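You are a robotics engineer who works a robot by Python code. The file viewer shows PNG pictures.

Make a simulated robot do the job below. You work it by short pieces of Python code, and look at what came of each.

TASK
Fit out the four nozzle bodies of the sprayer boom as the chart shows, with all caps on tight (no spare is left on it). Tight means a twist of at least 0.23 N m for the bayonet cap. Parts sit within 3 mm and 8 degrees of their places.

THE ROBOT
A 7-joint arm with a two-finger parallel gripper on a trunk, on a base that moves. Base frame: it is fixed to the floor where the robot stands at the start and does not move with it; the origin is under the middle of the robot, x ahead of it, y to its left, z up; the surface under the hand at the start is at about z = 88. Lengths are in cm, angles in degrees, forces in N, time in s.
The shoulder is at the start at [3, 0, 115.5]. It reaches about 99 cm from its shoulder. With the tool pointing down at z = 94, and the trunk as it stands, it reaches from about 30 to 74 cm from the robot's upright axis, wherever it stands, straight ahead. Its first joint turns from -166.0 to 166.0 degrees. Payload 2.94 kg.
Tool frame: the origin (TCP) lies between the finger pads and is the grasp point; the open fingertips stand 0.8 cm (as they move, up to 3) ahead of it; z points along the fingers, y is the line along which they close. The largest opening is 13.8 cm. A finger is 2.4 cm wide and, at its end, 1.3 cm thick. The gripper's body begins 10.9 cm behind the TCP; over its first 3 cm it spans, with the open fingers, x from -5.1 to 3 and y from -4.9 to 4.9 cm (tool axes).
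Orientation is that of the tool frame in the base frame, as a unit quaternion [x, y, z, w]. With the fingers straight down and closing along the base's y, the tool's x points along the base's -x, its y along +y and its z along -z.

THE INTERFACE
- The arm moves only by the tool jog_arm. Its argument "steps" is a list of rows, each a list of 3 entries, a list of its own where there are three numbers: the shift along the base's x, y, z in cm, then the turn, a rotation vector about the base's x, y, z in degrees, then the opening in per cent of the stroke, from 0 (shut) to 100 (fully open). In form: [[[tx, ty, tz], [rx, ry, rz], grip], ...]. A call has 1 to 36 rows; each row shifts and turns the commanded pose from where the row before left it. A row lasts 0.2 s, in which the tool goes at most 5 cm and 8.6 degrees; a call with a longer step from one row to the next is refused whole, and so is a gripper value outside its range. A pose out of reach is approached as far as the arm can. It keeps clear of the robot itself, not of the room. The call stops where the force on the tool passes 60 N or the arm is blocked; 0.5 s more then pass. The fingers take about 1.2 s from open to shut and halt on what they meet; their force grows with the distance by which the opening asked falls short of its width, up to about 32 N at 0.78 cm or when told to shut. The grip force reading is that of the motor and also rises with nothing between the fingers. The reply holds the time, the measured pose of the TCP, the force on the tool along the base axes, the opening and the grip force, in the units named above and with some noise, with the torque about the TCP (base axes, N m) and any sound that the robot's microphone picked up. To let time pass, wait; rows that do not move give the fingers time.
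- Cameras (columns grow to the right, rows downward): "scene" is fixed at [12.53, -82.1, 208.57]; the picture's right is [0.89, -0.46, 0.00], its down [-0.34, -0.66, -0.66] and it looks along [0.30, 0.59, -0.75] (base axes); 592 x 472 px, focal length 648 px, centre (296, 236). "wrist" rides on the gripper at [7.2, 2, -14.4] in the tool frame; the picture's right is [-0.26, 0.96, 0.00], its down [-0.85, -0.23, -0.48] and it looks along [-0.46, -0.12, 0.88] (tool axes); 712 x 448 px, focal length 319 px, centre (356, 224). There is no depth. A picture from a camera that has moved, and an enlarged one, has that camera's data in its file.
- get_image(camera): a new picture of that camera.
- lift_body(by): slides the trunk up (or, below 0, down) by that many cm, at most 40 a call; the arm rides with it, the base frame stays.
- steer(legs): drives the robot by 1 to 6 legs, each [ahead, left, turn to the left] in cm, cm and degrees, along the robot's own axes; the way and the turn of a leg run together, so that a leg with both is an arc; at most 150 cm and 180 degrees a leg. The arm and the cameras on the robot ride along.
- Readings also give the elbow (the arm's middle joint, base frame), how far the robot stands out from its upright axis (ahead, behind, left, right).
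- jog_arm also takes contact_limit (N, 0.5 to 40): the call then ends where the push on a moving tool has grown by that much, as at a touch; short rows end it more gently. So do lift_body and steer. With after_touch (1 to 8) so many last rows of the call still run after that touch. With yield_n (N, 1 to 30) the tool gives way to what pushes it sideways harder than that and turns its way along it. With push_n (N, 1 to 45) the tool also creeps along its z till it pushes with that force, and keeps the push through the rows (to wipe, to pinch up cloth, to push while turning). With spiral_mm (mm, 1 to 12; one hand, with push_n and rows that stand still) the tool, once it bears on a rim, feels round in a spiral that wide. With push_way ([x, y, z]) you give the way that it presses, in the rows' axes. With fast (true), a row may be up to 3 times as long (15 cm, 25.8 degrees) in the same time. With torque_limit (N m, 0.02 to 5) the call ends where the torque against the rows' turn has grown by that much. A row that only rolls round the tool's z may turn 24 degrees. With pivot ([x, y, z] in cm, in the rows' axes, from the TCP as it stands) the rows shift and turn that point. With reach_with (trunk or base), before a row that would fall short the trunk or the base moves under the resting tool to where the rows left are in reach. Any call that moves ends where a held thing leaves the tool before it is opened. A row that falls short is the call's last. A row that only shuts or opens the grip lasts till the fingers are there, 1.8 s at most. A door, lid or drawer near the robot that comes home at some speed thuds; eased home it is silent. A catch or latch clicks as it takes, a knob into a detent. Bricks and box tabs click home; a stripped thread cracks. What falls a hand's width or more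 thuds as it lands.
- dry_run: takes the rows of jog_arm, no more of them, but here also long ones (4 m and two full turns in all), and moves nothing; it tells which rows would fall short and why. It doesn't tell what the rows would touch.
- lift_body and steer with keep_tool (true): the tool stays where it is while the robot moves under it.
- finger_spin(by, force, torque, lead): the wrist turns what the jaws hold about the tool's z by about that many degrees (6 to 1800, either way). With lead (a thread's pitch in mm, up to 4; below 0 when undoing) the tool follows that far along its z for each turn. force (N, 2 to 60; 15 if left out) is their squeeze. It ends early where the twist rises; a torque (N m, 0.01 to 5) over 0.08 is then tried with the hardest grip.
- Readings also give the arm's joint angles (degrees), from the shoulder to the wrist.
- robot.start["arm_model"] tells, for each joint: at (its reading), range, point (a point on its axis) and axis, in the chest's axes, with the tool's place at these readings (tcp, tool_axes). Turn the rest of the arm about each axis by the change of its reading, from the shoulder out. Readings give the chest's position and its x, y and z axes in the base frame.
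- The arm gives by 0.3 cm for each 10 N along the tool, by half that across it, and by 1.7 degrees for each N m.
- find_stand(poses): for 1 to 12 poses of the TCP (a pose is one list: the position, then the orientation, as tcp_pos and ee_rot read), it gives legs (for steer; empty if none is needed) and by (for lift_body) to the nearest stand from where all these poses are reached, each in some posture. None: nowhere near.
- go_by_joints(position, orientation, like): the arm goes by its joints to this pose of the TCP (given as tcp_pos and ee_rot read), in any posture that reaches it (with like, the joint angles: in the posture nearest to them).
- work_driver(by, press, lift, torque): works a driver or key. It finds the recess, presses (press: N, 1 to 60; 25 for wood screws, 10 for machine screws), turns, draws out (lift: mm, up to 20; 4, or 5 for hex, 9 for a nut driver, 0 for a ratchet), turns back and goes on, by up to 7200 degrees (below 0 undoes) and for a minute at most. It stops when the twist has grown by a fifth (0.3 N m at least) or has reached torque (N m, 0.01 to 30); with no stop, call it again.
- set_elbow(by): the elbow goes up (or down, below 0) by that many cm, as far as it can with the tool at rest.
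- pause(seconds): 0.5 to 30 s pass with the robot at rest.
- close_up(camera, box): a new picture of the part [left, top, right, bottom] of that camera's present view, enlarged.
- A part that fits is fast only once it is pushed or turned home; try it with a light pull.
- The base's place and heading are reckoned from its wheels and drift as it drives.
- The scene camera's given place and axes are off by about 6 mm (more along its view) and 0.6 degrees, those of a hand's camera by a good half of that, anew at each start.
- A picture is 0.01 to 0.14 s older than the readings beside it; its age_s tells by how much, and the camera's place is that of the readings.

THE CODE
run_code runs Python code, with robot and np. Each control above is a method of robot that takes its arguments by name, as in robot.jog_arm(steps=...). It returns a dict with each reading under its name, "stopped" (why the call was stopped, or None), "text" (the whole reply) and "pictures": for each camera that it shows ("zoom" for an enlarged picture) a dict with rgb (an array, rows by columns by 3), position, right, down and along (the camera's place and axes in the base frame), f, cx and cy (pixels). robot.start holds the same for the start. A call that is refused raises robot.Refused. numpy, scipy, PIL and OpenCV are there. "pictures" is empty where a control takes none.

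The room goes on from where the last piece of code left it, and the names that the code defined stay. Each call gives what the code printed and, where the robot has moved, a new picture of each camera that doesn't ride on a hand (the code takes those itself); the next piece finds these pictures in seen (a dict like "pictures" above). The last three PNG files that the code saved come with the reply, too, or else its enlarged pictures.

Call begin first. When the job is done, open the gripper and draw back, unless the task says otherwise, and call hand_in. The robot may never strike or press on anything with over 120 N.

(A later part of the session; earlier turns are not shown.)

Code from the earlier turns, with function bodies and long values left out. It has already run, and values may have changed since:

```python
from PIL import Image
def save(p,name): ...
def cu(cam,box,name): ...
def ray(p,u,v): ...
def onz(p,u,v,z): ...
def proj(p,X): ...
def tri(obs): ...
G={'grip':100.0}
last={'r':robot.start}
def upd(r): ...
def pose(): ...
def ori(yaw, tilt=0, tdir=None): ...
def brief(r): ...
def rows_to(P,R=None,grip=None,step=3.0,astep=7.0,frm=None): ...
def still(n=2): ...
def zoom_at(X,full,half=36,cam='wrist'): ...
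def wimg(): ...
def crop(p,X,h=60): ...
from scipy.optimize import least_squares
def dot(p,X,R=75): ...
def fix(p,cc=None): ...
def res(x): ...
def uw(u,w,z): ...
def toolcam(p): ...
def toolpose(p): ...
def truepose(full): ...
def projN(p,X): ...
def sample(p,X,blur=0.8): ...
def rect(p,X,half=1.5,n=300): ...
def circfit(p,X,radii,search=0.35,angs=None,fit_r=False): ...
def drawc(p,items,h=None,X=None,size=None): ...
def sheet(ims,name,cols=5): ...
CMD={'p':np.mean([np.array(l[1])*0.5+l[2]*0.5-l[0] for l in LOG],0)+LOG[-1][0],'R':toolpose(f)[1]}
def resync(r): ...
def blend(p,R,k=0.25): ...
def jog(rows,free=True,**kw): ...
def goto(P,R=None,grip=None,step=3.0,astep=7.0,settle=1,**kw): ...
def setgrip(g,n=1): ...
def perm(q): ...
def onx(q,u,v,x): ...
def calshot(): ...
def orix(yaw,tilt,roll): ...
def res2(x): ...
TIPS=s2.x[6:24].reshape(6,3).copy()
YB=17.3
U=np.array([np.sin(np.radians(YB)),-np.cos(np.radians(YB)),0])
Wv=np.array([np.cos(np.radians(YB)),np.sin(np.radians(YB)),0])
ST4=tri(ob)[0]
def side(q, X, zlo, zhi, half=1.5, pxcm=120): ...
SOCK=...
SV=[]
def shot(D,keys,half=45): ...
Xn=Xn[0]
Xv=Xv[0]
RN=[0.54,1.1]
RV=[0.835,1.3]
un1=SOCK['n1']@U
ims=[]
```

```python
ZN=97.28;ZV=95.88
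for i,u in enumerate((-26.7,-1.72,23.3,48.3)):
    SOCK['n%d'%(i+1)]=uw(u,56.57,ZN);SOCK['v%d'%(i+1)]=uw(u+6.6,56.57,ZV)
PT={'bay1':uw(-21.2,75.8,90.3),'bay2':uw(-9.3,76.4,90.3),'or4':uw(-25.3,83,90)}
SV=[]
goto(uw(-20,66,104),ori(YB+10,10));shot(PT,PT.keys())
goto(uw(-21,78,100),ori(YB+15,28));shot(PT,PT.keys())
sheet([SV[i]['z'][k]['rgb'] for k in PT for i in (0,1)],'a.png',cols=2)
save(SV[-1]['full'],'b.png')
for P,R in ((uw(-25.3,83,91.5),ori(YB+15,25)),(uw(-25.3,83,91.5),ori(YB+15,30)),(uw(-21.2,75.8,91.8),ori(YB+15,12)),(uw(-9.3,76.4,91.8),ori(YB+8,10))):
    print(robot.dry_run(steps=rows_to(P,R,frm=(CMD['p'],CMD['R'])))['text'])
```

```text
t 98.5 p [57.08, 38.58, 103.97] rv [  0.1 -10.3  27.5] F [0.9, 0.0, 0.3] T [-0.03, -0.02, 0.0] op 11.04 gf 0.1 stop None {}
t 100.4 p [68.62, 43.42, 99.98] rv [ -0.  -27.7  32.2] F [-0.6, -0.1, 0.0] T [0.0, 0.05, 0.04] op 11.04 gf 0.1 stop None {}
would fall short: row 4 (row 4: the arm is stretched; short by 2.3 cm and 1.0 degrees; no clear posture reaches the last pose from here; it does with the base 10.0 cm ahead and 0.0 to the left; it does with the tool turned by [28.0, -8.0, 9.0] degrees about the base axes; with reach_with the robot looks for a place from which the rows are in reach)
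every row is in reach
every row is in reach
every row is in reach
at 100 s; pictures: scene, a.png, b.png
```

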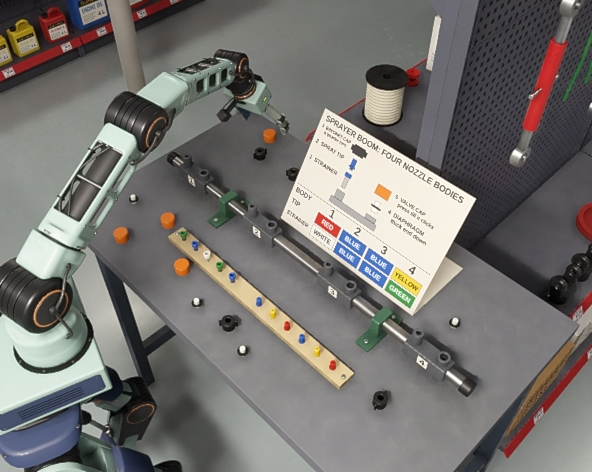

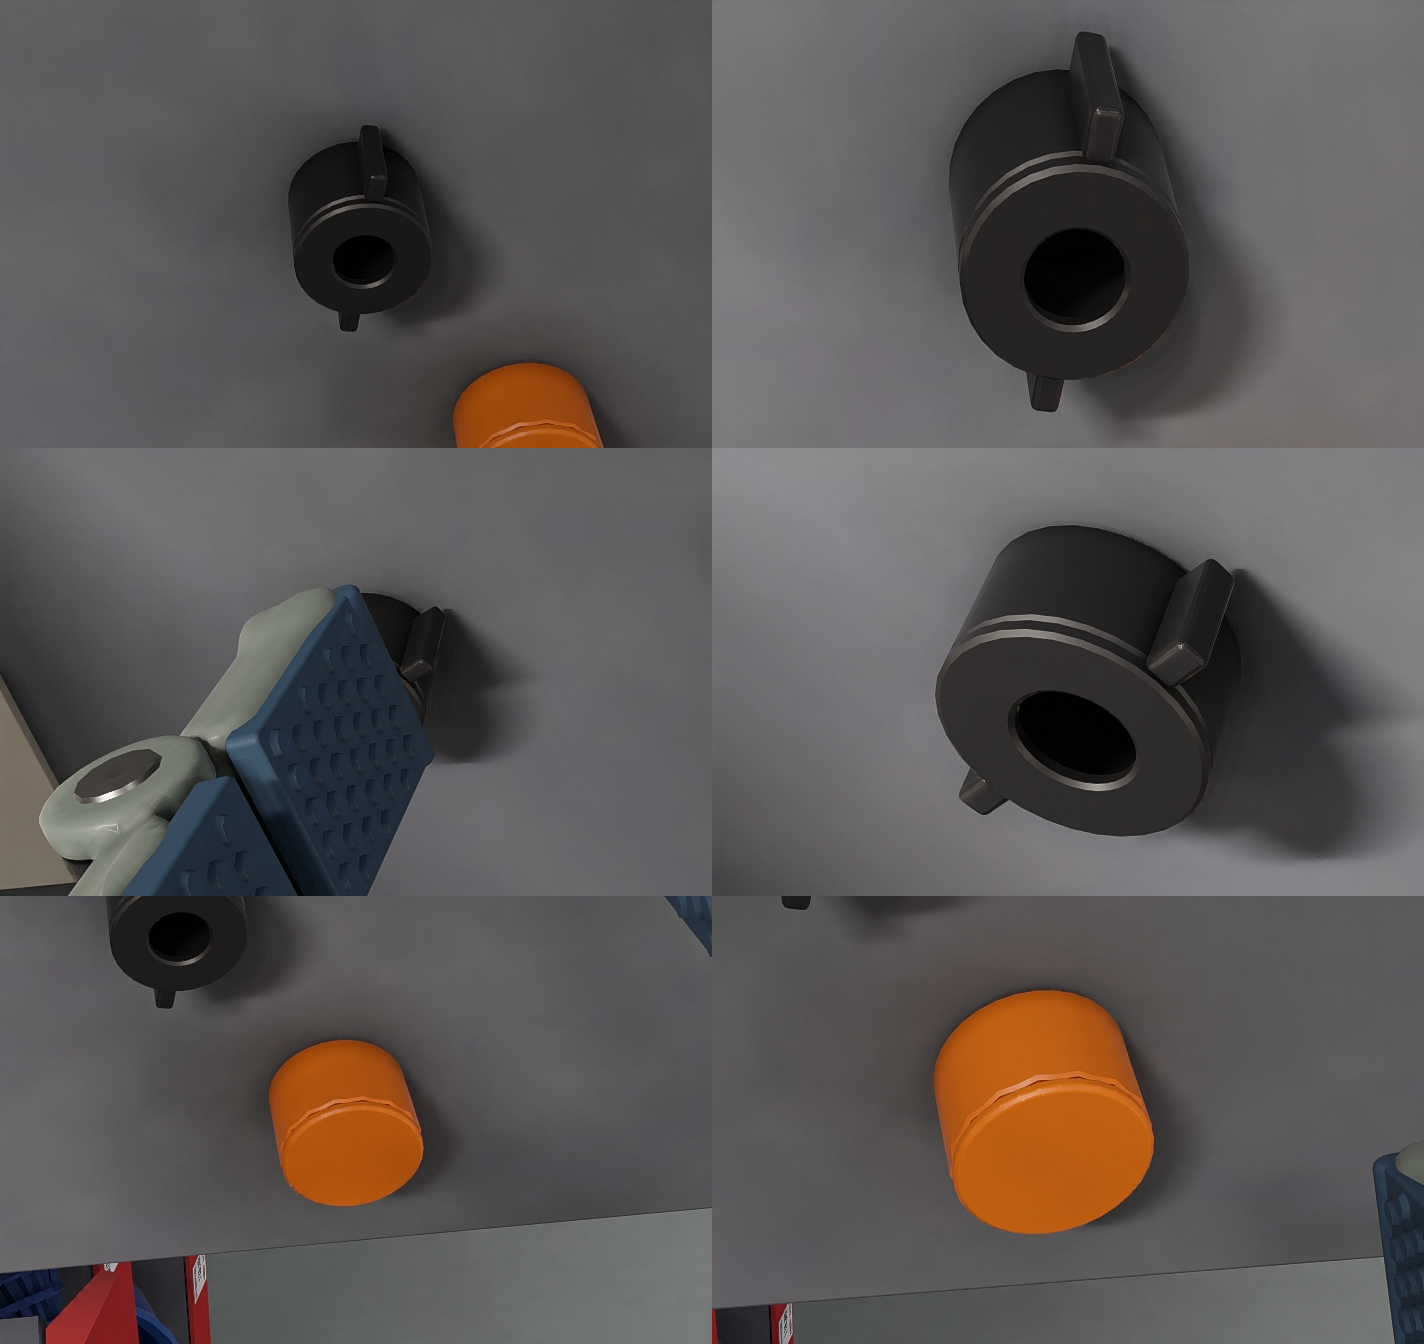

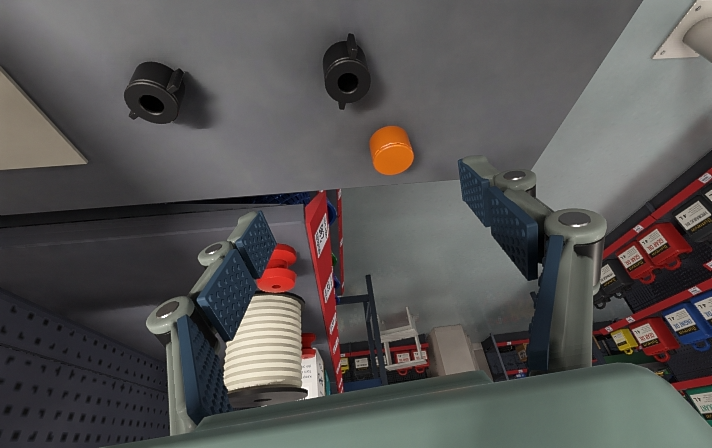

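```python
ZT=87.85
q0=fix(SV[0]['z']['bay1']);q1=fix(SV[1]['z']['bay1'])
X,e=tri([(q0,363,259),(q1,1075-712,276)]);print(X,e)
print(circfit(q1,X,[0.7],0.2,fit_r=True),circfit(q1,X,[1.5],0.2,fit_r=True))
PT['bay1']=circfit(q1,X,[0.66,1.5],0.2)[0]
im1=side(q1,PT['bay1'],86,93,2.5,80)
q0=fix(SV[0]['z']['or4']);q2=fix(SV[1]['z']['or4'])
X,e=tri([(q0,352,1155-896),(q2,1054-712,1158-896)]);print(X,e)
print(circfit(q2,X,[1.6],0.2,fit_r=True));PT['or4']=X
im2=side(q2,X,86,93,2.5,80)
q3=fix(SV[1]['z']['bay2']);X=onz(q3,1074-712,736-448,PT['bay1'][2]);PT['bay2']=X
sheet([im1,im2,rect(q1,PT['bay1'],2.5,400),rect(q3,X,2.5,400)],'a.png',4)
zw=PT['bay1'][2]-0.35
for q,a,b in((q1,(1108-712,116),(1045-712,408)),(q3,(1190-712,652-448),(974-712,803-448))):
    A=onz(q,*a,zw);B=onz(q,*b,zw);print(A,B,(A+B)/2,np.linalg.norm(A-B),np.degrees(np.arctan2(*(B-A)[[1,0]])))
for k in PT: print(k,PT[k],PT[k]@U,PT[k]@Wv)
```

```text
[66.345 42.868 90.959] [array([-1.1, -0.3]), array([1.8, 0.7])]
(array([66.37 , 42.856, 90.959]), array([0.637]), 1.1383904137716816) (array([66.366, 42.844, 90.959]), array([1.41]), 0.8065687928041376)
[71.977 48.546 90.774] [array([-1.3, -2.5]), array([1.7, 3.8])]
(array([72.009, 48.53 , 90.774]), array([1.648]), 0.8141078026440938)
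[64.541 42.728 90.609] [68.465 43.111 90.609] [66.503 42.919 90.609] 3.9428288800099938 5.574667546357604
[69.349 33.007 90.609] [72.178 30.273 90.609] [70.764 31.64  90.609] 3.934349498328138 -44.02341649167751
bay1 [66.344 42.874 90.959] -21.205055716858862 76.09212282580349
bay2 [70.592 31.691 90.959] -9.264903747757055 76.82289534731429
or4 [71.977 48.546 90.774] -24.945912035118045 83.15725415063977
at 100 s; pictures: a.png
```

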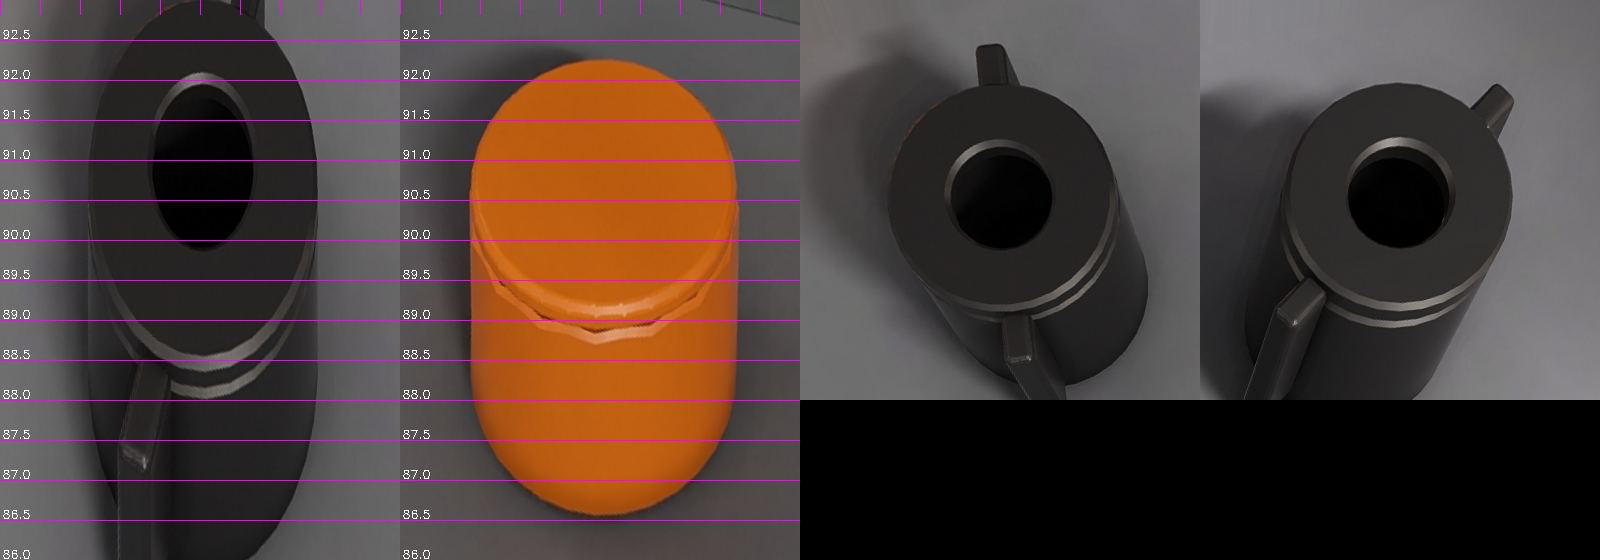

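```python
def tcp_for(X,R,L): return np.array(X,float)-R.as_matrix()[:,2]*L
RB=[0.637,1.41]
Rg=ori(15,15);Xg=np.r_[PT['bay1'][:2],89.9]
print(robot.dry_run(steps=rows_to(tcp_for(Xg,Rg,2.0),Rg,frm=(CMD['p'],CMD['R'])))['text'])
r=goto(tcp_for(Xg,Rg,7.0),Rg,grip=38,settle=3);brief(r)
f=wimg();z=zoom_at(PT['bay1'],fix(f),60);X,rr,sc=circfit(fix(z),PT['bay1'],RB,0.5);print(X,sc)
Xg[:2]=X[:2]
r=goto(tcp_for(Xg,Rg,2.0),Rg,step=1.0,contact_limit=6);brief(r)
save(wimg(),'a.png');cu('wrist',[260,120,460,260],'b.png')
```

```text
every row is in reach
t 101.9 p [64.66, 42.51, 96.68] rv [  0.3 -15.   15.1] F [1.0, 0.5, 0.5] T [0.0, 0.01, -0.02] op 5.29 gf 0.1 stop None {}
[66.377 43.019 90.959] 0.8899637767689825
t 104.7 p [66.04, 42.8, 91.67] rv [  0.3 -15.   15.1] F [-0.1, 0.3, 0.2] T [0.0, -0.03, 0.0] op 5.29 gf 0.0 stop None {}
at 105 s; pictures: scene, a.png, b.png
```

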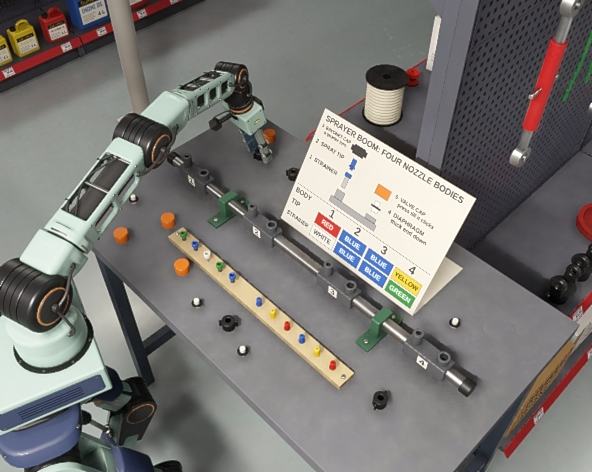

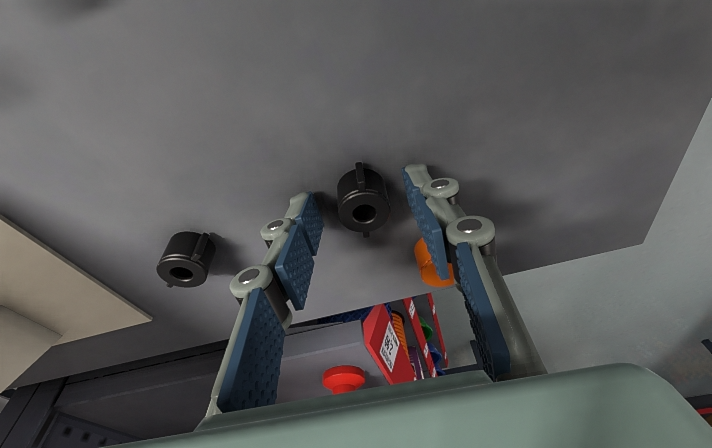

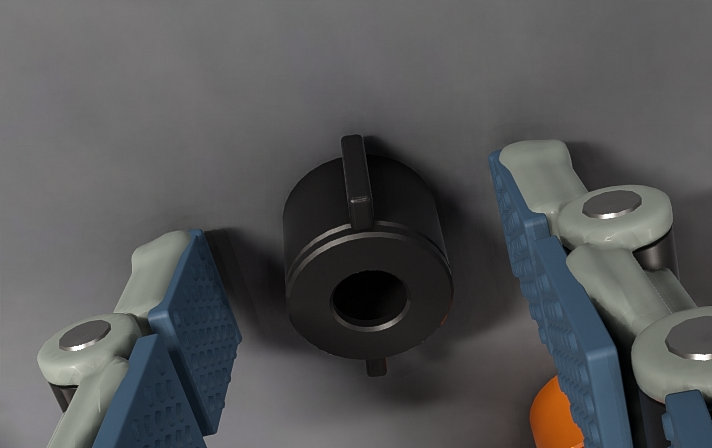

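```python
def pct(cm): return float(np.clip(cm/13.81*100,0,100))
r=setgrip(pct(3.3));brief(r)
r=setgrip(pct(2.2),2);brief(r)
cu('wrist',[260,120,460,260],'a.png')
zpick=CMD['p'][2]
r=goto(CMD['p']+[0,0,4],step=1.5);brief(r)
cu('wrist',[260,120,460,260],'b.png')
```

```text
t 105.2 p [66.04, 42.79, 91.66] rv [  0.3 -15.   15.1] F [0.1, -0.3, 0.4] T [-0.01, -0.01, 0.02] op 3.28 gf 0.2 stop None {}
t 106.2 p [66.04, 42.79, 91.65] rv [  0.3 -15.   15.1] F [0.1, -0.5, -0.9] T [0.02, 0.02, 0.01] op 2.9 gf 25.7 stop None {}
t 107.2 p [66.03, 42.86, 95.93] rv [  0.3 -15.   15.1] F [0.0, 0.2, -0.4] T [0.01, 0.03, 0.01] op 2.9 gf 25.2 stop None {}
at 107 s; pictures: scene, a.png, b.png
```

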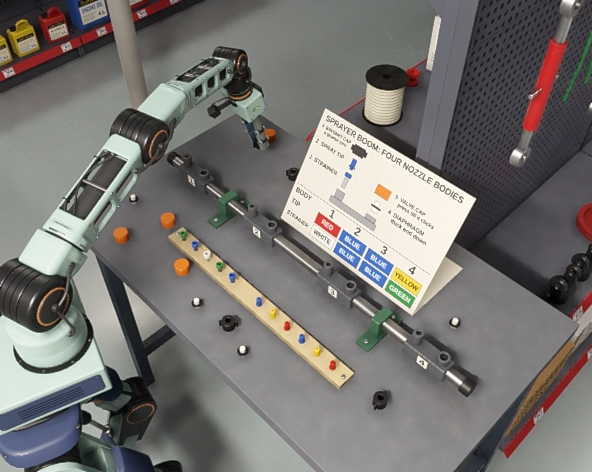

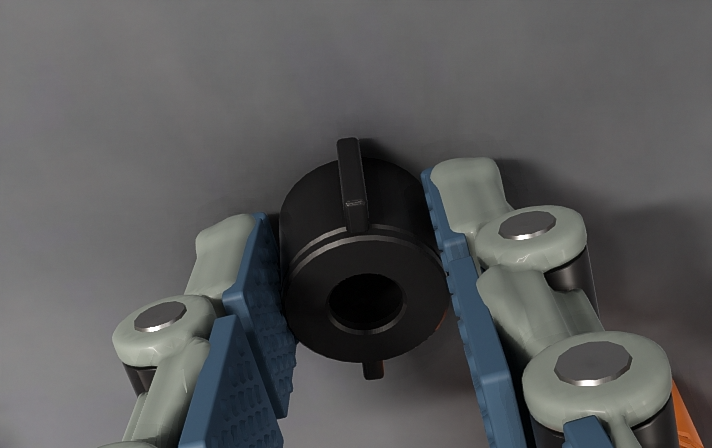

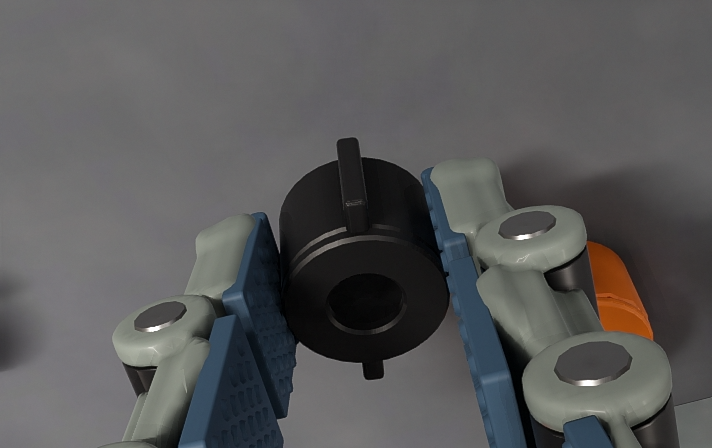

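```python
def setdown(Xxy,R,zp,open_cm,zc=106):
    P=np.r_[Xxy[:2],0]-R.as_matrix()[:,2]*2.0
    goto(np.r_[CMD['p'][:2],zc])
    goto(np.r_[P[:2],zc],R)
    goto(np.r_[P[:2],zp+1.0],R,step=2.5)
    r=jog([[[0,0,-0.1],[0,0,0],G['grip']]]*16,contact_limit=2.5);brief(r)
    r=setgrip(pct(open_cm),2);brief(r)
    r=goto(CMD['p']+[0,0,5],step=1.5);brief(r)
setdown(uw(-4,48.5,0),ori(YB+10,15),zpick,4.6)
PT['bay1']=uw(-4,48.5,90.9)
save(wimg(),'a.png')
goto(np.r_[CMD['p'][:2],106])
Rg=ori(-15,17);Xg=np.r_[PT['bay2'][:2],89.9]
goto(uw(-12,60,106),ori(0,17))
print(robot.dry_run(steps=rows_to(tcp_for(Xg,Rg,2.0),Rg,frm=(CMD['p'],CMD['R'])))['text'])
r=goto(tcp_for(Xg,Rg,13.0),Rg,grip=38);brief(r)
save(wimg(),'b.png')
```

```text
STOPPED stopped in row 15: the force on the tool changed by as much as was asked; the commanded pose now lies on the row's line, as far along as the tool got
t 116.7 p [44.65, 18.0, 91.7] rv [ -0.2 -15.2  27.3] F [-0.9, -0.8, -0.2] T [-0.02, 0.02, -0.03] op 2.9 gf 24.6 stop stopped in row 15: the force on the tool changed by as much as was asked; the commanded pose now lies on the row's line, as far along as the tool got {}
t 117.4 p [44.65, 18.0, 91.7] rv [ -0.2 -15.1  27.3] F [0.1, -0.7, -0.4] T [-0.01, -0.03, 0.01] op 4.59 gf 0.2 stop None {}
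t 118.6 p [44.77, 18.33, 96.58] rv [ -0.2 -15.2  27.3] F [-0.5, 0.7, -0.3] T [-0.04, 0.0, 0.02] op 4.59 gf 0.1 stop None {}
every row is in reach
t 123.3 p [66.76, 32.66, 102.4] rv [ -0.1 -17.1 -15. ] F [-0.2, 0.5, 0.6] T [-0.01, 0.04, -0.01] op 5.27 gf 0.1 stop None {}
at 123 s; pictures: scene, a.png, b.png
```

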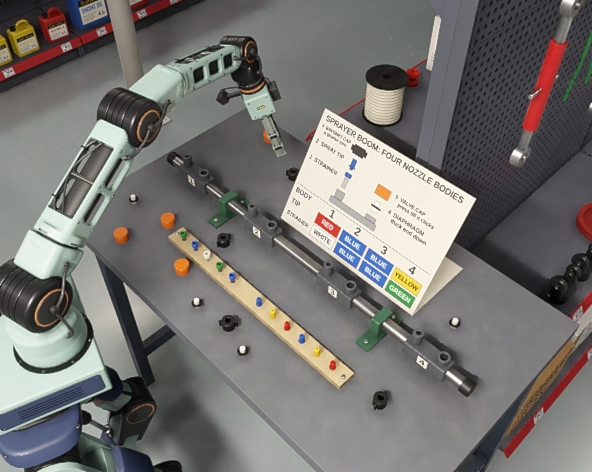

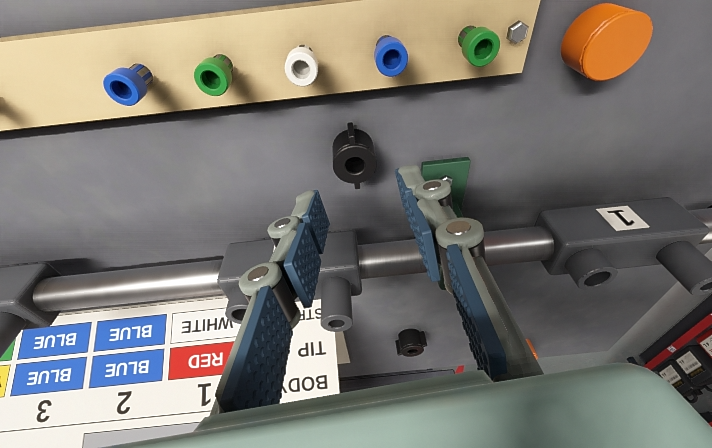

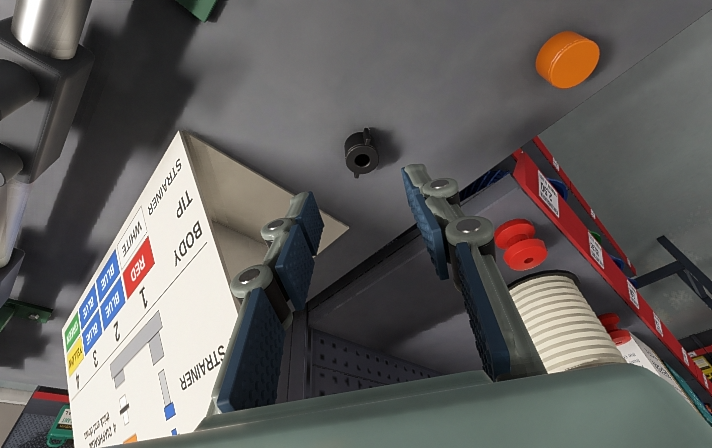

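```python
f=fix(wimg())
for uv in((180,130),(349,228)):
    X=onz(f,*uv,ZT);print(X@U,X@Wv)
r=goto(tcp_for(Xg,Rg,7.0),Rg,settle=2,contact_limit=6);brief(r)
f=wimg();z=zoom_at(PT['bay2'],fix(f),60);X,rr,sc=circfit(fix(z),PT['bay2'],RB,0.5);print(X,sc)
Xg[:2]=X[:2]
r=goto(tcp_for(Xg,Rg,2.0),Rg,step=1.0,contact_limit=6);brief(r)
cu('wrist',[260,120,460,260],'a.png')
if not r['stopped']:
    r=setgrip(pct(3.3));r=setgrip(pct(2.2),2);brief(r)
    zpick=CMD['p'][2]
    r=goto(CMD['p']+[0,0,4],step=1.5);brief(r)
    cu('wrist',[260,120,460,260],'b.png')
```

```text
0.04902753065691277 64.528447268187
-0.16458837498124076 84.0229204600424
t 126.2 p [68.54, 32.17, 96.5] rv [  0.  -17.  -14.9] F [0.3, 0.1, 0.2] T [0.0, 0.0, 0.02] op 5.27 gf 0.3 stop None {}
[70.808 31.566 90.959] 0.8457796260905412
t 128.8 p [70.3, 31.89, 91.82] rv [  0. -17. -15.] F [0.0, 0.3, 0.3] T [0.01, 0.01, 0.01] op 5.27 gf 0.1 stop None {}
t 130.2 p [70.35, 31.92, 91.84] rv [  0.  -17.  -14.9] F [-0.5, 0.3, 0.1] T [0.01, 0.04, 0.03] op 2.93 gf 25.4 stop None {}
t 131.2 p [70.36, 31.91, 95.86] rv [  0. -17. -15.] F [-0.5, -0.8, 0.0] T [-0.04, -0.03, -0.05] op 2.93 gf 24.9 stop None {}
at 131 s; pictures: scene, a.png, b.png
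```

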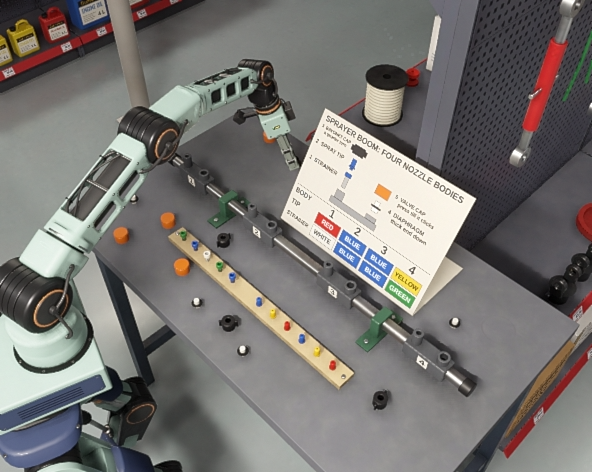

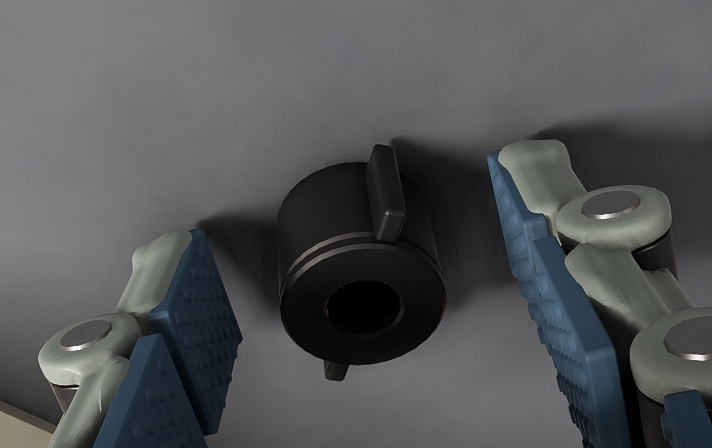

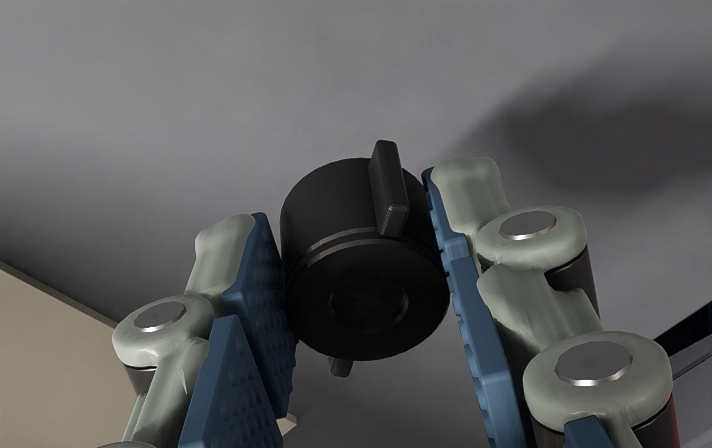

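```python
goto(uw(-13,73,106))
goto(uw(-12,50,106),ori(10,17))
setdown(uw(6,48.5,0),ori(YB+20,17),zpick,4.6)
PT['bay2']=uw(6,48.5,90.9)
save(wimg(),'a.png')
goto(np.r_[CMD['p'][:2],106])
Rg=ori(35,33);PT['or4']=np.array([72.3,48.7,90.4]);Xg=np.r_[PT['or4'][:2],89.7]
goto(uw(-14,52,106),ori(35,25))
goto(uw(-22,70,104),Rg)
print(robot.dry_run(steps=rows_to(tcp_for(Xg,Rg,2.0),Rg,frm=(CMD['p'],CMD['R'])))['text'])
r=goto(tcp_for(Xg,Rg,7.0),Rg,grip=42,settle=3);brief(r)
RO=[1.64]
f=wimg();z=zoom_at(PT['or4'],fix(f),60);X,rr,sc=circfit(fix(z),PT['or4'],RO,0.6);print(X,sc)
Image.fromarray(drawc(fix(z),[(X,rr)])).save('b.png')
```

```text
STOPPED stopped in row 13: the force on the tool changed by as much as was asked; the commanded pose now lies on the row's line, as far along as the tool got
t 141.9 p [47.81, 8.3, 91.86] rv [  0.3 -16.8  37.1] F [-0.9, 0.1, 0.7] T [-0.02, 0.01, 0.01] op 2.93 gf 24.8 stop stopped in row 13: the force on the tool changed by as much as was asked; the commanded pose now lies on the row's line, as far along as the tool got {}
t 142.7 p [47.81, 8.3, 91.85] rv [  0.3 -16.8  37.1] F [-0.5, 0.9, 0.3] T [-0.04, 0.05, 0.02] op 4.57 gf 0.1 stop None {}
t 143.9 p [47.78, 8.35, 96.8] rv [  0.3 -16.8  37.1] F [-0.5, -0.2, -0.3] T [-0.01, 0.03, 0.01] op 4.57 gf 0.2 stop None {}
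every row is in reach
t 150.8 p [69.14, 46.71, 95.83] rv [ -0.3 -33.1  35.2] F [0.3, -0.1, -0.4] T [0.0, 0.01, 0.01] op 5.75 gf 0.1 stop None {}
[72.465 48.906 90.4  ] 0.6205672210594907
at 151 s; pictures: scene, a.png, b.png
```

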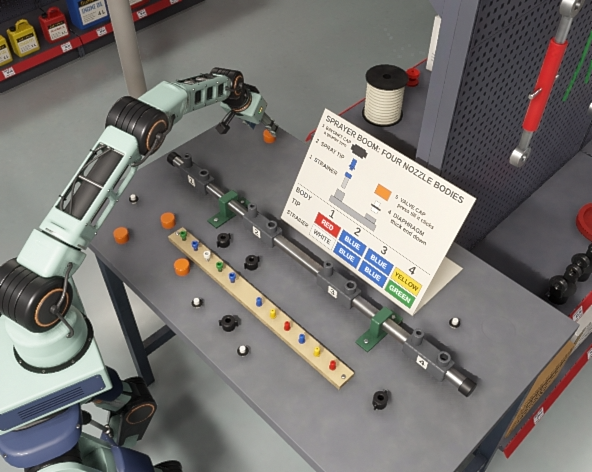

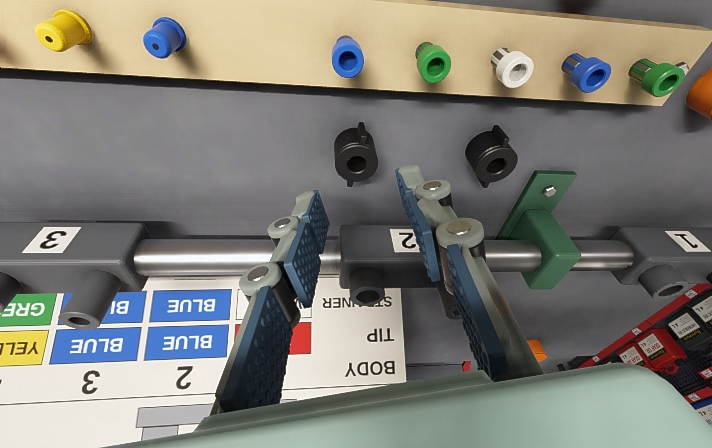

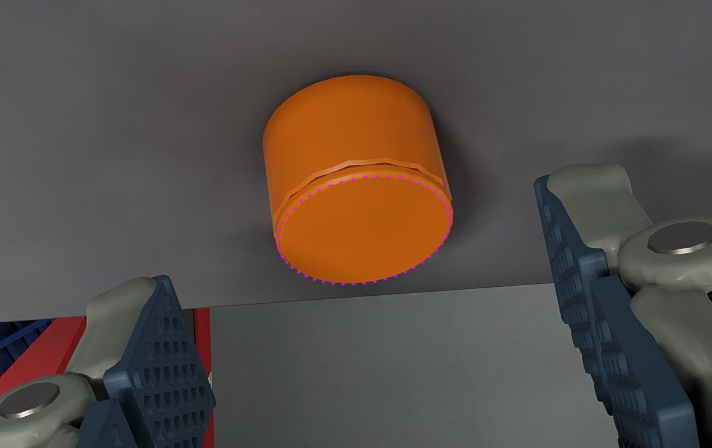

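```python
Xb,_,sc=circfit(fix(z),np.r_[X[:2],ZT],[1.66],0.5,angs=np.linspace(215-70,215+70,30));print(Xb,sc)
Xg[:2]=(X[:2]+Xb[:2])/2
r=goto(tcp_for(Xg,Rg,2.0),Rg,step=1.0,contact_limit=6);brief(r)
cu('wrist',[260,120,460,260],'a.png')
if not r['stopped']:
    r=setgrip(pct(3.8));r=setgrip(pct(2.7),2);brief(r)
    zpick=CMD['p'][2]
    r=goto(CMD['p']+[0,0,4],step=1.5);brief(r)
    cu('wrist',[260,120,460,260],'b.png')
```

```text
[72.565 48.965 87.85 ] 0.832184644917348
t 153.3 p [71.51, 48.12, 91.43] rv [ -0.3 -33.1  35.2] F [0.6, -1.0, 0.5] T [0.03, 0.01, -0.01] op 5.75 gf 0.1 stop None {}
t 155.1 p [71.5, 48.11, 91.42] rv [ -0.3 -33.1  35.2] F [0.6, 0.4, 0.3] T [0.01, -0.02, -0.01] op 3.37 gf 19.5 stop None {}
t 156.4 p [71.57, 48.08, 95.4] rv [ -0.3 -33.1  35.2] F [-0.2, 0.3, 0.5] T [0.03, -0.01, 0.02] op 3.37 gf 19.1 stop None {}
at 156 s; pictures: scene, a.png, b.png
```

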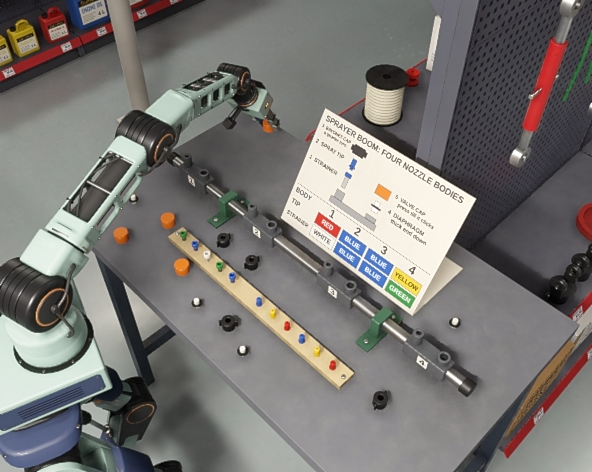

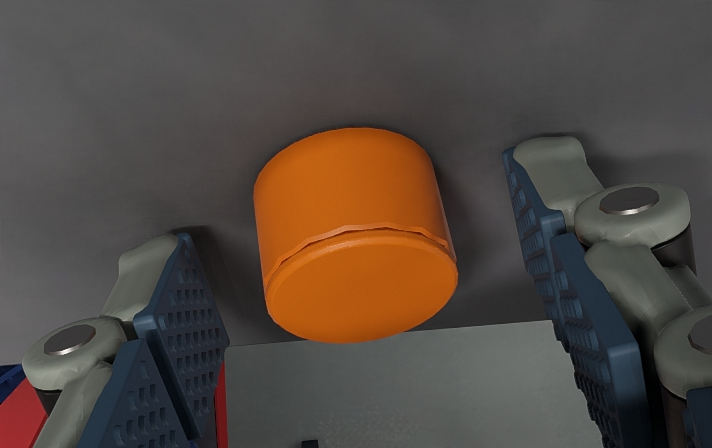

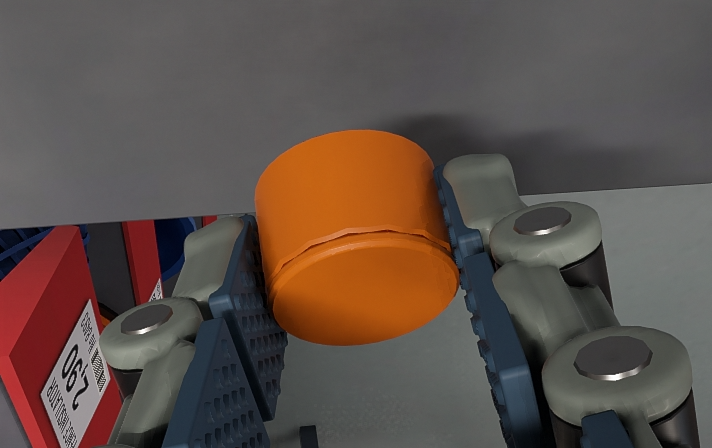

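```python
goto(uw(-24,79,106))
goto(uw(-14,50,106),ori(25,33))
setdown(uw(16,48.5,0),ori(YB,33),zpick,5.2)
PT['or4']=uw(16,48.5,90.4)
save(wimg(),'a.png')
goto(np.r_[CMD['p'][:2],108])
goto(uw(2,42,108),ori(YB))
d=U*13.0
r=upd(robot.steer(legs=[[float(d[0]),float(d[1]),0]]));print(r['text']);resync(r)
```

```text
STOPPED stopped in row 13: the force on the tool changed by as much as was asked; the commanded pose now lies on the row's line, as far along as the tool got
t 168.6 p [50.1, -1.12, 91.43] rv [  0.  -33.   17.4] F [-0.2, -0.2, -0.4] T [0.0, -0.01, 0.0] op 3.37 gf 19.2 stop stopped in row 13: the force on the tool changed by as much as was asked; the commanded pose now lies on the row's line, as far along as the tool got {}
t 169.3 p [50.1, -1.12, 91.43] rv [  0.  -33.   17.4] F [-0.4, -0.9, 0.2] T [-0.01, -0.01, -0.03] op 5.2 gf 0.0 stop None {}
t 170.6 p [50.18, -1.22, 96.53] rv [  0.  -33.   17.4] F [0.4, -0.4, -0.2] T [0.0, 0.01, 0.0] op 5.2 gf 0.0 stop None {}
time_s: 175.7
tcp_pos: [44.75, -1.72, 107.73]
ee_rot: [-0.152, 0.988, 0.0, 0.001]
contact_force: [-0.4, 0.1, -0.5]
wrist_torque: [0.01, 0.02, 0.03]
opening: 5.2
grip_force: 0.0
joint angles: [-16.9, 6.7, -1.7, 115.5, 0.3, 57.7, -2.3]
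elbow: [14.05, -9.64, 150.77]
trunk travel left (down, up): [-37.5, 7.9]
robot x, y, heading: [3.96, -12.46, 0.0]
stands out: [46.0, 28.3, 28.3, 28.3]
chest position: [4.13, -12.3, 115.51]
chest axes: [[1.0, 0.003, 0.0], [-0.003, 1.0, 0.0002], [0.0, -0.0002, 1.0]]
at 176 s; pictures: scene, a.png
```

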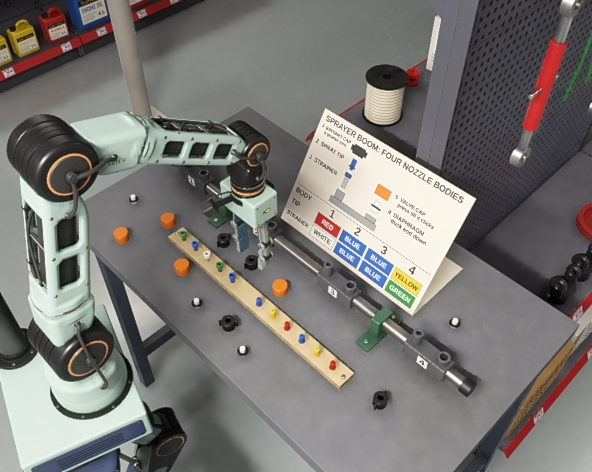

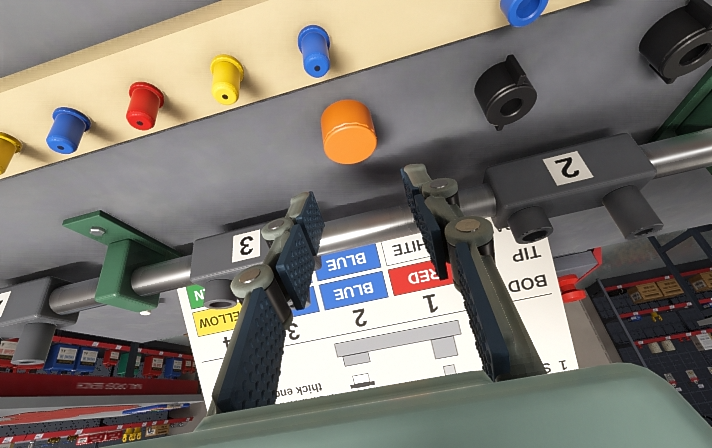

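```python
def meas(X,radii,search=0.5,half=45,full=None,angs=None):
    f=full if full is not None else wimg()
    z=zoom_at(X,fix(f),half);q=fix(z)
    Xc,rr,sc=circfit(q,X,radii,search,angs=angs)
    return Xc,sc,q
ims=[];MS={k:[] for k in SOCK}
goto(uw(0,50,106),ori(YB),grip=80)
for i in (1,2,3,4):
    un=SOCK['n%d'%i]@U
    for du,dw,zz in ((2,56,104),(4.5,54,103)):
        r=goto(uw(un+du,dw,zz),ori(YB),settle=2);f=wimg()
        blend(*toolpose(f),0.15)
        for k in('n%d'%i,'v%d'%i):
            Xc,sc,q=meas(SOCK[k],RN if k[0]=='n' else RV,0.7,full=f);MS[k].append(Xc);print(k,Xc-SOCK[k],round(sc,2))
            ims.append(drawc(q,[(Xc,RN if k[0]=='n' else RV)],120,size=160))
    brief(r)
sheet(ims,'a.png',8);save(f,'b.png')
```

```text
n1 [-0.104  0.223  0.   ] 0.72
v1 [-0.096  0.211  0.   ] 0.89
n1 [-0.111  0.174  0.   ] 0.76
v1 [-0.1    0.185  0.   ] 0.87
t 180.6 p [44.9, 37.12, 103.1] rv [ 0.1 -0.  17.4] F [0.3, 0.2, -0.5] T [-0.02, 0.0, -0.03] op 11.0 gf 0.0 stop None {}
n2 [-0.018  0.185  0.   ] 0.96
v2 [-0.003  0.2    0.   ] 1.01
n2 [-0.044  0.208  0.   ] 1.02
v2 [-0.029  0.181  0.   ] 0.98
t 183.6 p [52.26, 13.45, 103.02] rv [ 0.1 -0.  17.4] F [0.3, 0.3, -0.4] T [-0.02, -0.02, 0.0] op 11.0 gf 0.1 stop None {}
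n3 [0.069 0.174 0.   ] 1.01
v3 [0.08  0.166 0.   ] 1.06
n3 [-0.025  0.178  0.   ] 1.09
v3 [-0.017  0.177  0.   ] 1.01
t 186.6 p [59.58, -10.47, 102.87] rv [ 0.1 -0.  17.4] F [-0.3, -0.2, 0.1] T [0.02, -0.02, 0.01] op 11.0 gf 0.1 stop None {}
n4 [0.061 0.279 0.   ] 1.03
v4 [0.088 0.249 0.   ] 1.04
n4 [0.069 0.373 0.   ] 1.01
v4 [0.088 0.361 0.   ] 1.03
t 189.7 p [67.26, -34.54, 103.15] rv [ 0.1  0.1 17.4] F [-0.6, -0.3, 0.2] T [-0.01, -0.03, 0.02] op 11.0 gf 0.0 stop None {}
at 190 s; pictures: scene, a.png, b.png
```

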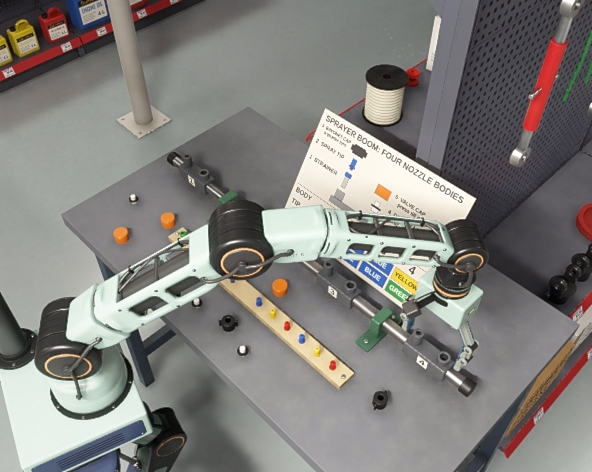

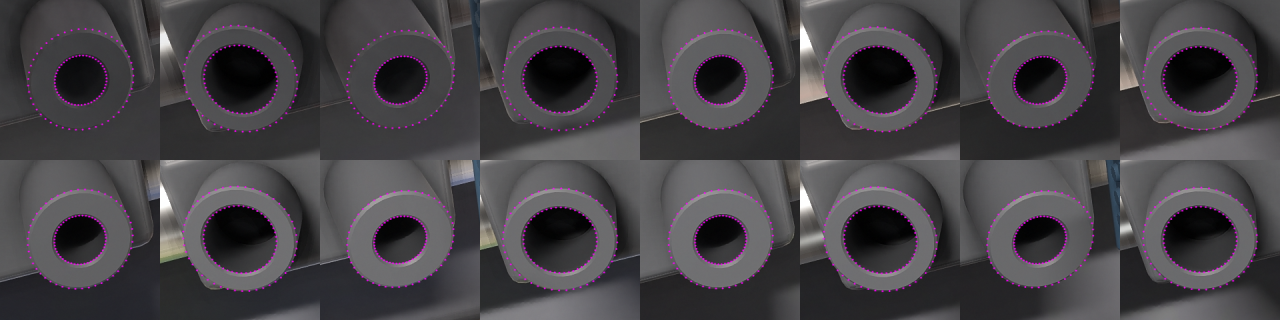

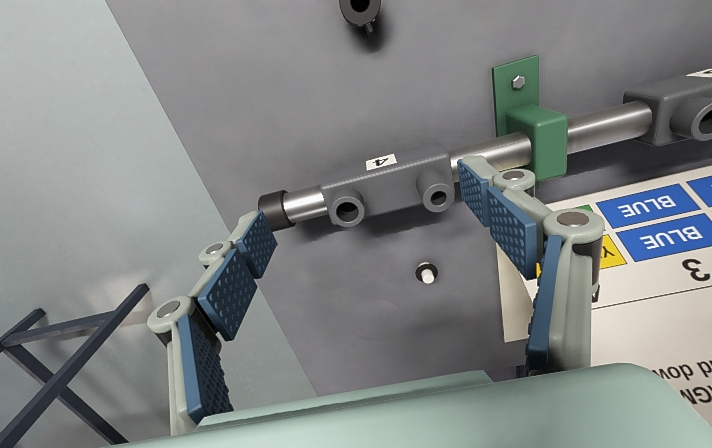

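```python
A_=np.array([SOCK[k][:2] for k in SOCK]);B_=np.array([np.mean(MS[k],0)[:2] for k in SOCK])
sf=least_squares(lambda x:(A_@np.array([[np.cos(x[2]),np.sin(x[2])],[-np.sin(x[2]),np.cos(x[2])]])+x[:2]-B_).ravel(),[0,0,0]).x;print(sf)
def reg(X):
    X=np.array(X,float);c_,s_=np.cos(sf[2]),np.sin(sf[2]);return np.r_[X[:2]@np.array([[c_,s_],[-s_,c_]])+sf[:2],X[2]]
for k in SOCK: SOCK[k]=reg(SOCK[k])
TIPS=np.array([reg(x) for x in TIPS])
STR=np.array([reg(ST4-U*4.5*(4-i)) for i in range(5)])
for k in PT: PT[k]=reg(PT[k])
RS=[0.436,0.785];RV0=ori(YB)
def servo(X,radii,want=(0,0),search=0.4,tol=0.04,n=4,angs=None,half=40,fitter=None):
    """bring the tool point (want x,y) over world circle X"""
    X=np.array(X,float)
    for it in range(n+1):
        f=wimg();p,R=toolpose(f)
        if fitter: Xc,sc,q=fitter(X,f)
        else: Xc,sc,q=meas(X,radii,search,half,full=f,angs=angs)
        zt=(R.inv().apply(Xc-p))[2]
        d=Xc-(p+R.apply([want[0],want[1],zt]));d[2]=0
        print(' servo',np.round(d[:2],3),round(sc,2))
        if np.linalg.norm(d)<tol or it==n: break
        jog([[list(map(float,d)),[0,0,0],G['grip']],[[0,0,0],[0,0,0],G['grip']]])
    return Xc,d,q
goto(uw(40,48,106),RV0)
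goto(np.r_[STR[2][:2],104],RV0,grip=pct(3.2))
r=goto(np.r_[STR[2][:2],96],RV0,settle=2);brief(r)
Xc,d,q=servo(STR[2],RS)
Image.fromarray(drawc(q,[(Xc,RS)])).save('a.png')
print(Xc-STR[2],CMD['p'])
r=goto(np.r_[CMD['p'][:2],93.9],RV0,step=0.7,settle=2);brief(r)
Xc,d,q=servo(STR[2],RS,tol=0.06)
Image.fromarray(drawc(q,[(Xc,RS)])).save('b.png')
```

```text
[0.003 0.067 0.003]
t 195.9 p [39.65, 14.47, 96.07] rv [-0.3 -0.2 17.2] F [0.0, -0.3, 0.7] T [0.0, -0.01, 0.06] op 3.18 gf 0.0 stop None {}
 servo [0.039 0.005] 0.78
[-0.032 -0.029  0.   ] [39.577 14.535 96.017]
t 197.1 p [39.57, 14.67, 93.88] rv [-0.3 -0.2 17.2] F [0.6, -0.1, 1.3] T [0.01, 0.03, -0.01] op 3.18 gf 0.1 stop None {}
 servo [-0.008 -0.211] 0.87
 servo [-0.069  0.117] 0.9
 servo [-0.095  0.062] 0.92
 servo [ 0.038 -0.125] 0.87
 servo [ 0.029 -0.115] 0.9
at 199 s; pictures: scene, a.png, b.png
```

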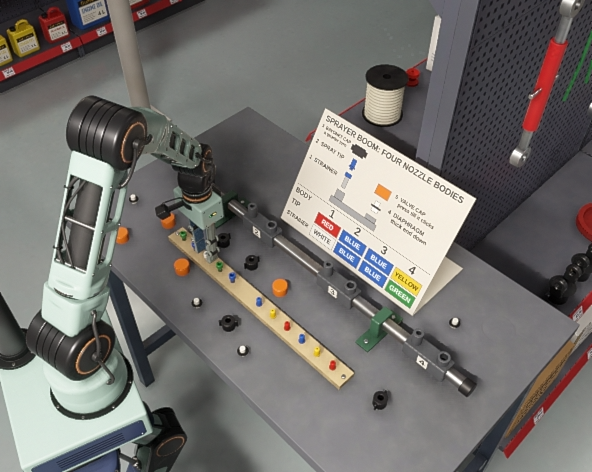

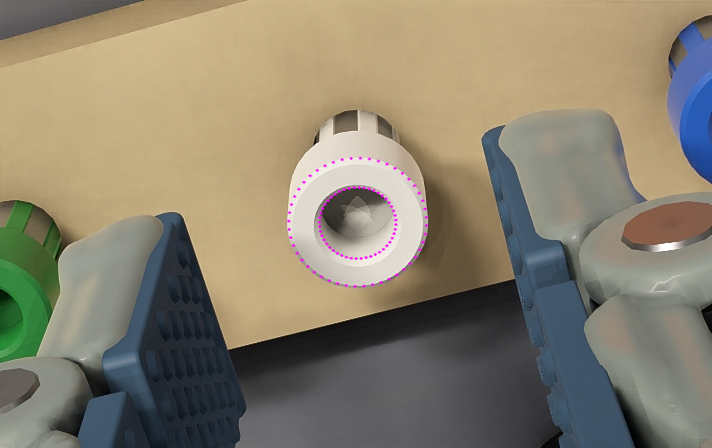

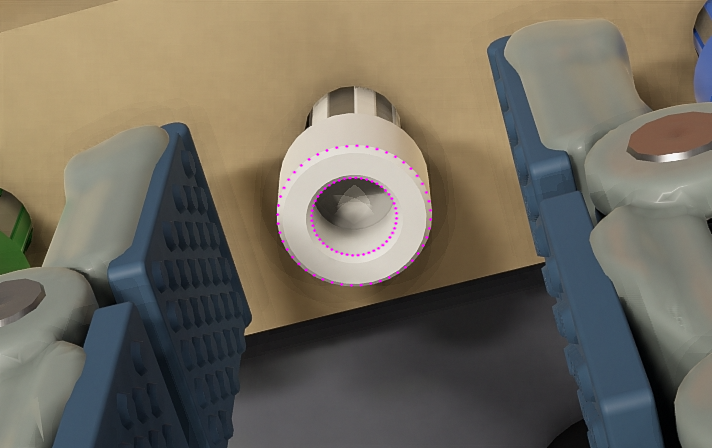

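```python
def servo(X,radii,want=(0,0),search=0.4,tol=0.05,n=6,angs=None,half=40,fitter=None,gain=0.7):
    X=np.array(X,float);log=[]
    for it in range(n+1):
        f=wimg();p,R=toolpose(f)
        if fitter: Xc,sc,q=fitter(X,f)
        else: Xc,sc,q=meas(X,radii,search,half,full=f,angs=angs)
        zt=(R.inv().apply(Xc-p))[2]
        d=Xc-(p+R.apply([want[0],want[1],zt]));d[2]=0
        log.append('(%.2f %.2f|%.2f)'%(d[0],d[1],sc))
        if np.linalg.norm(d)<tol or it==n: break
        g_=1.0 if np.linalg.norm(d)>0.3 else gain
        jog([[list(map(float,d*g_)),[0,0,0],G['grip']],[[0,0,0],[0,0,0],G['grip']]])
    print(' servo',' '.join(log))
    return Xc,d,q
Xc,d,q=servo(STR[2],RS,tol=0.06)
r=setgrip(pct(2.0));brief(r)
r=setgrip(pct(1.0),2);brief(r)
HB=[300,150,420,225]
z1=cu('wrist',HB,'a.png');tp1=toolpose(z1)
r=goto(CMD['p']+[0,0,1.5],step=0.4,contact_limit=12);brief(r)
r=goto(CMD['p']+[0,0,3],step=1);brief(r)
z2=cu('wrist',HB,'b.png')
```

```text
servo (0.03 -0.11|0.90) (-0.01 0.03|0.89)
t 200.4 p [39.44, 14.5, 93.97] rv [ 0.   0.2 17.2] F [-0.3, 0.3, 0.2] T [0.0, -0.01, 0.01] op 1.98 gf 0.1 stop None {}
t 201.5 p [39.44, 14.5, 93.96] rv [ 0.   0.2 17.2] F [0.9, -0.3, 0.1] T [-0.01, -0.02, 0.0] op 1.61 gf 18.9 stop None {}
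t 202.9 p [39.59, 14.42, 95.42] rv [ 0.   0.2 17.2] F [-0.3, 0.1, -0.4] T [0.01, 0.01, -0.01] op 1.61 gf 18.0 stop None {}
t 204.0 p [39.57, 14.44, 98.53] rv [ 0.   0.2 17.2] F [0.5, 0.7, -0.4] T [0.01, 0.03, -0.08] op 1.61 gf 19.4 stop None {}
at 204 s; pictures: scene, a.png, b.png
```

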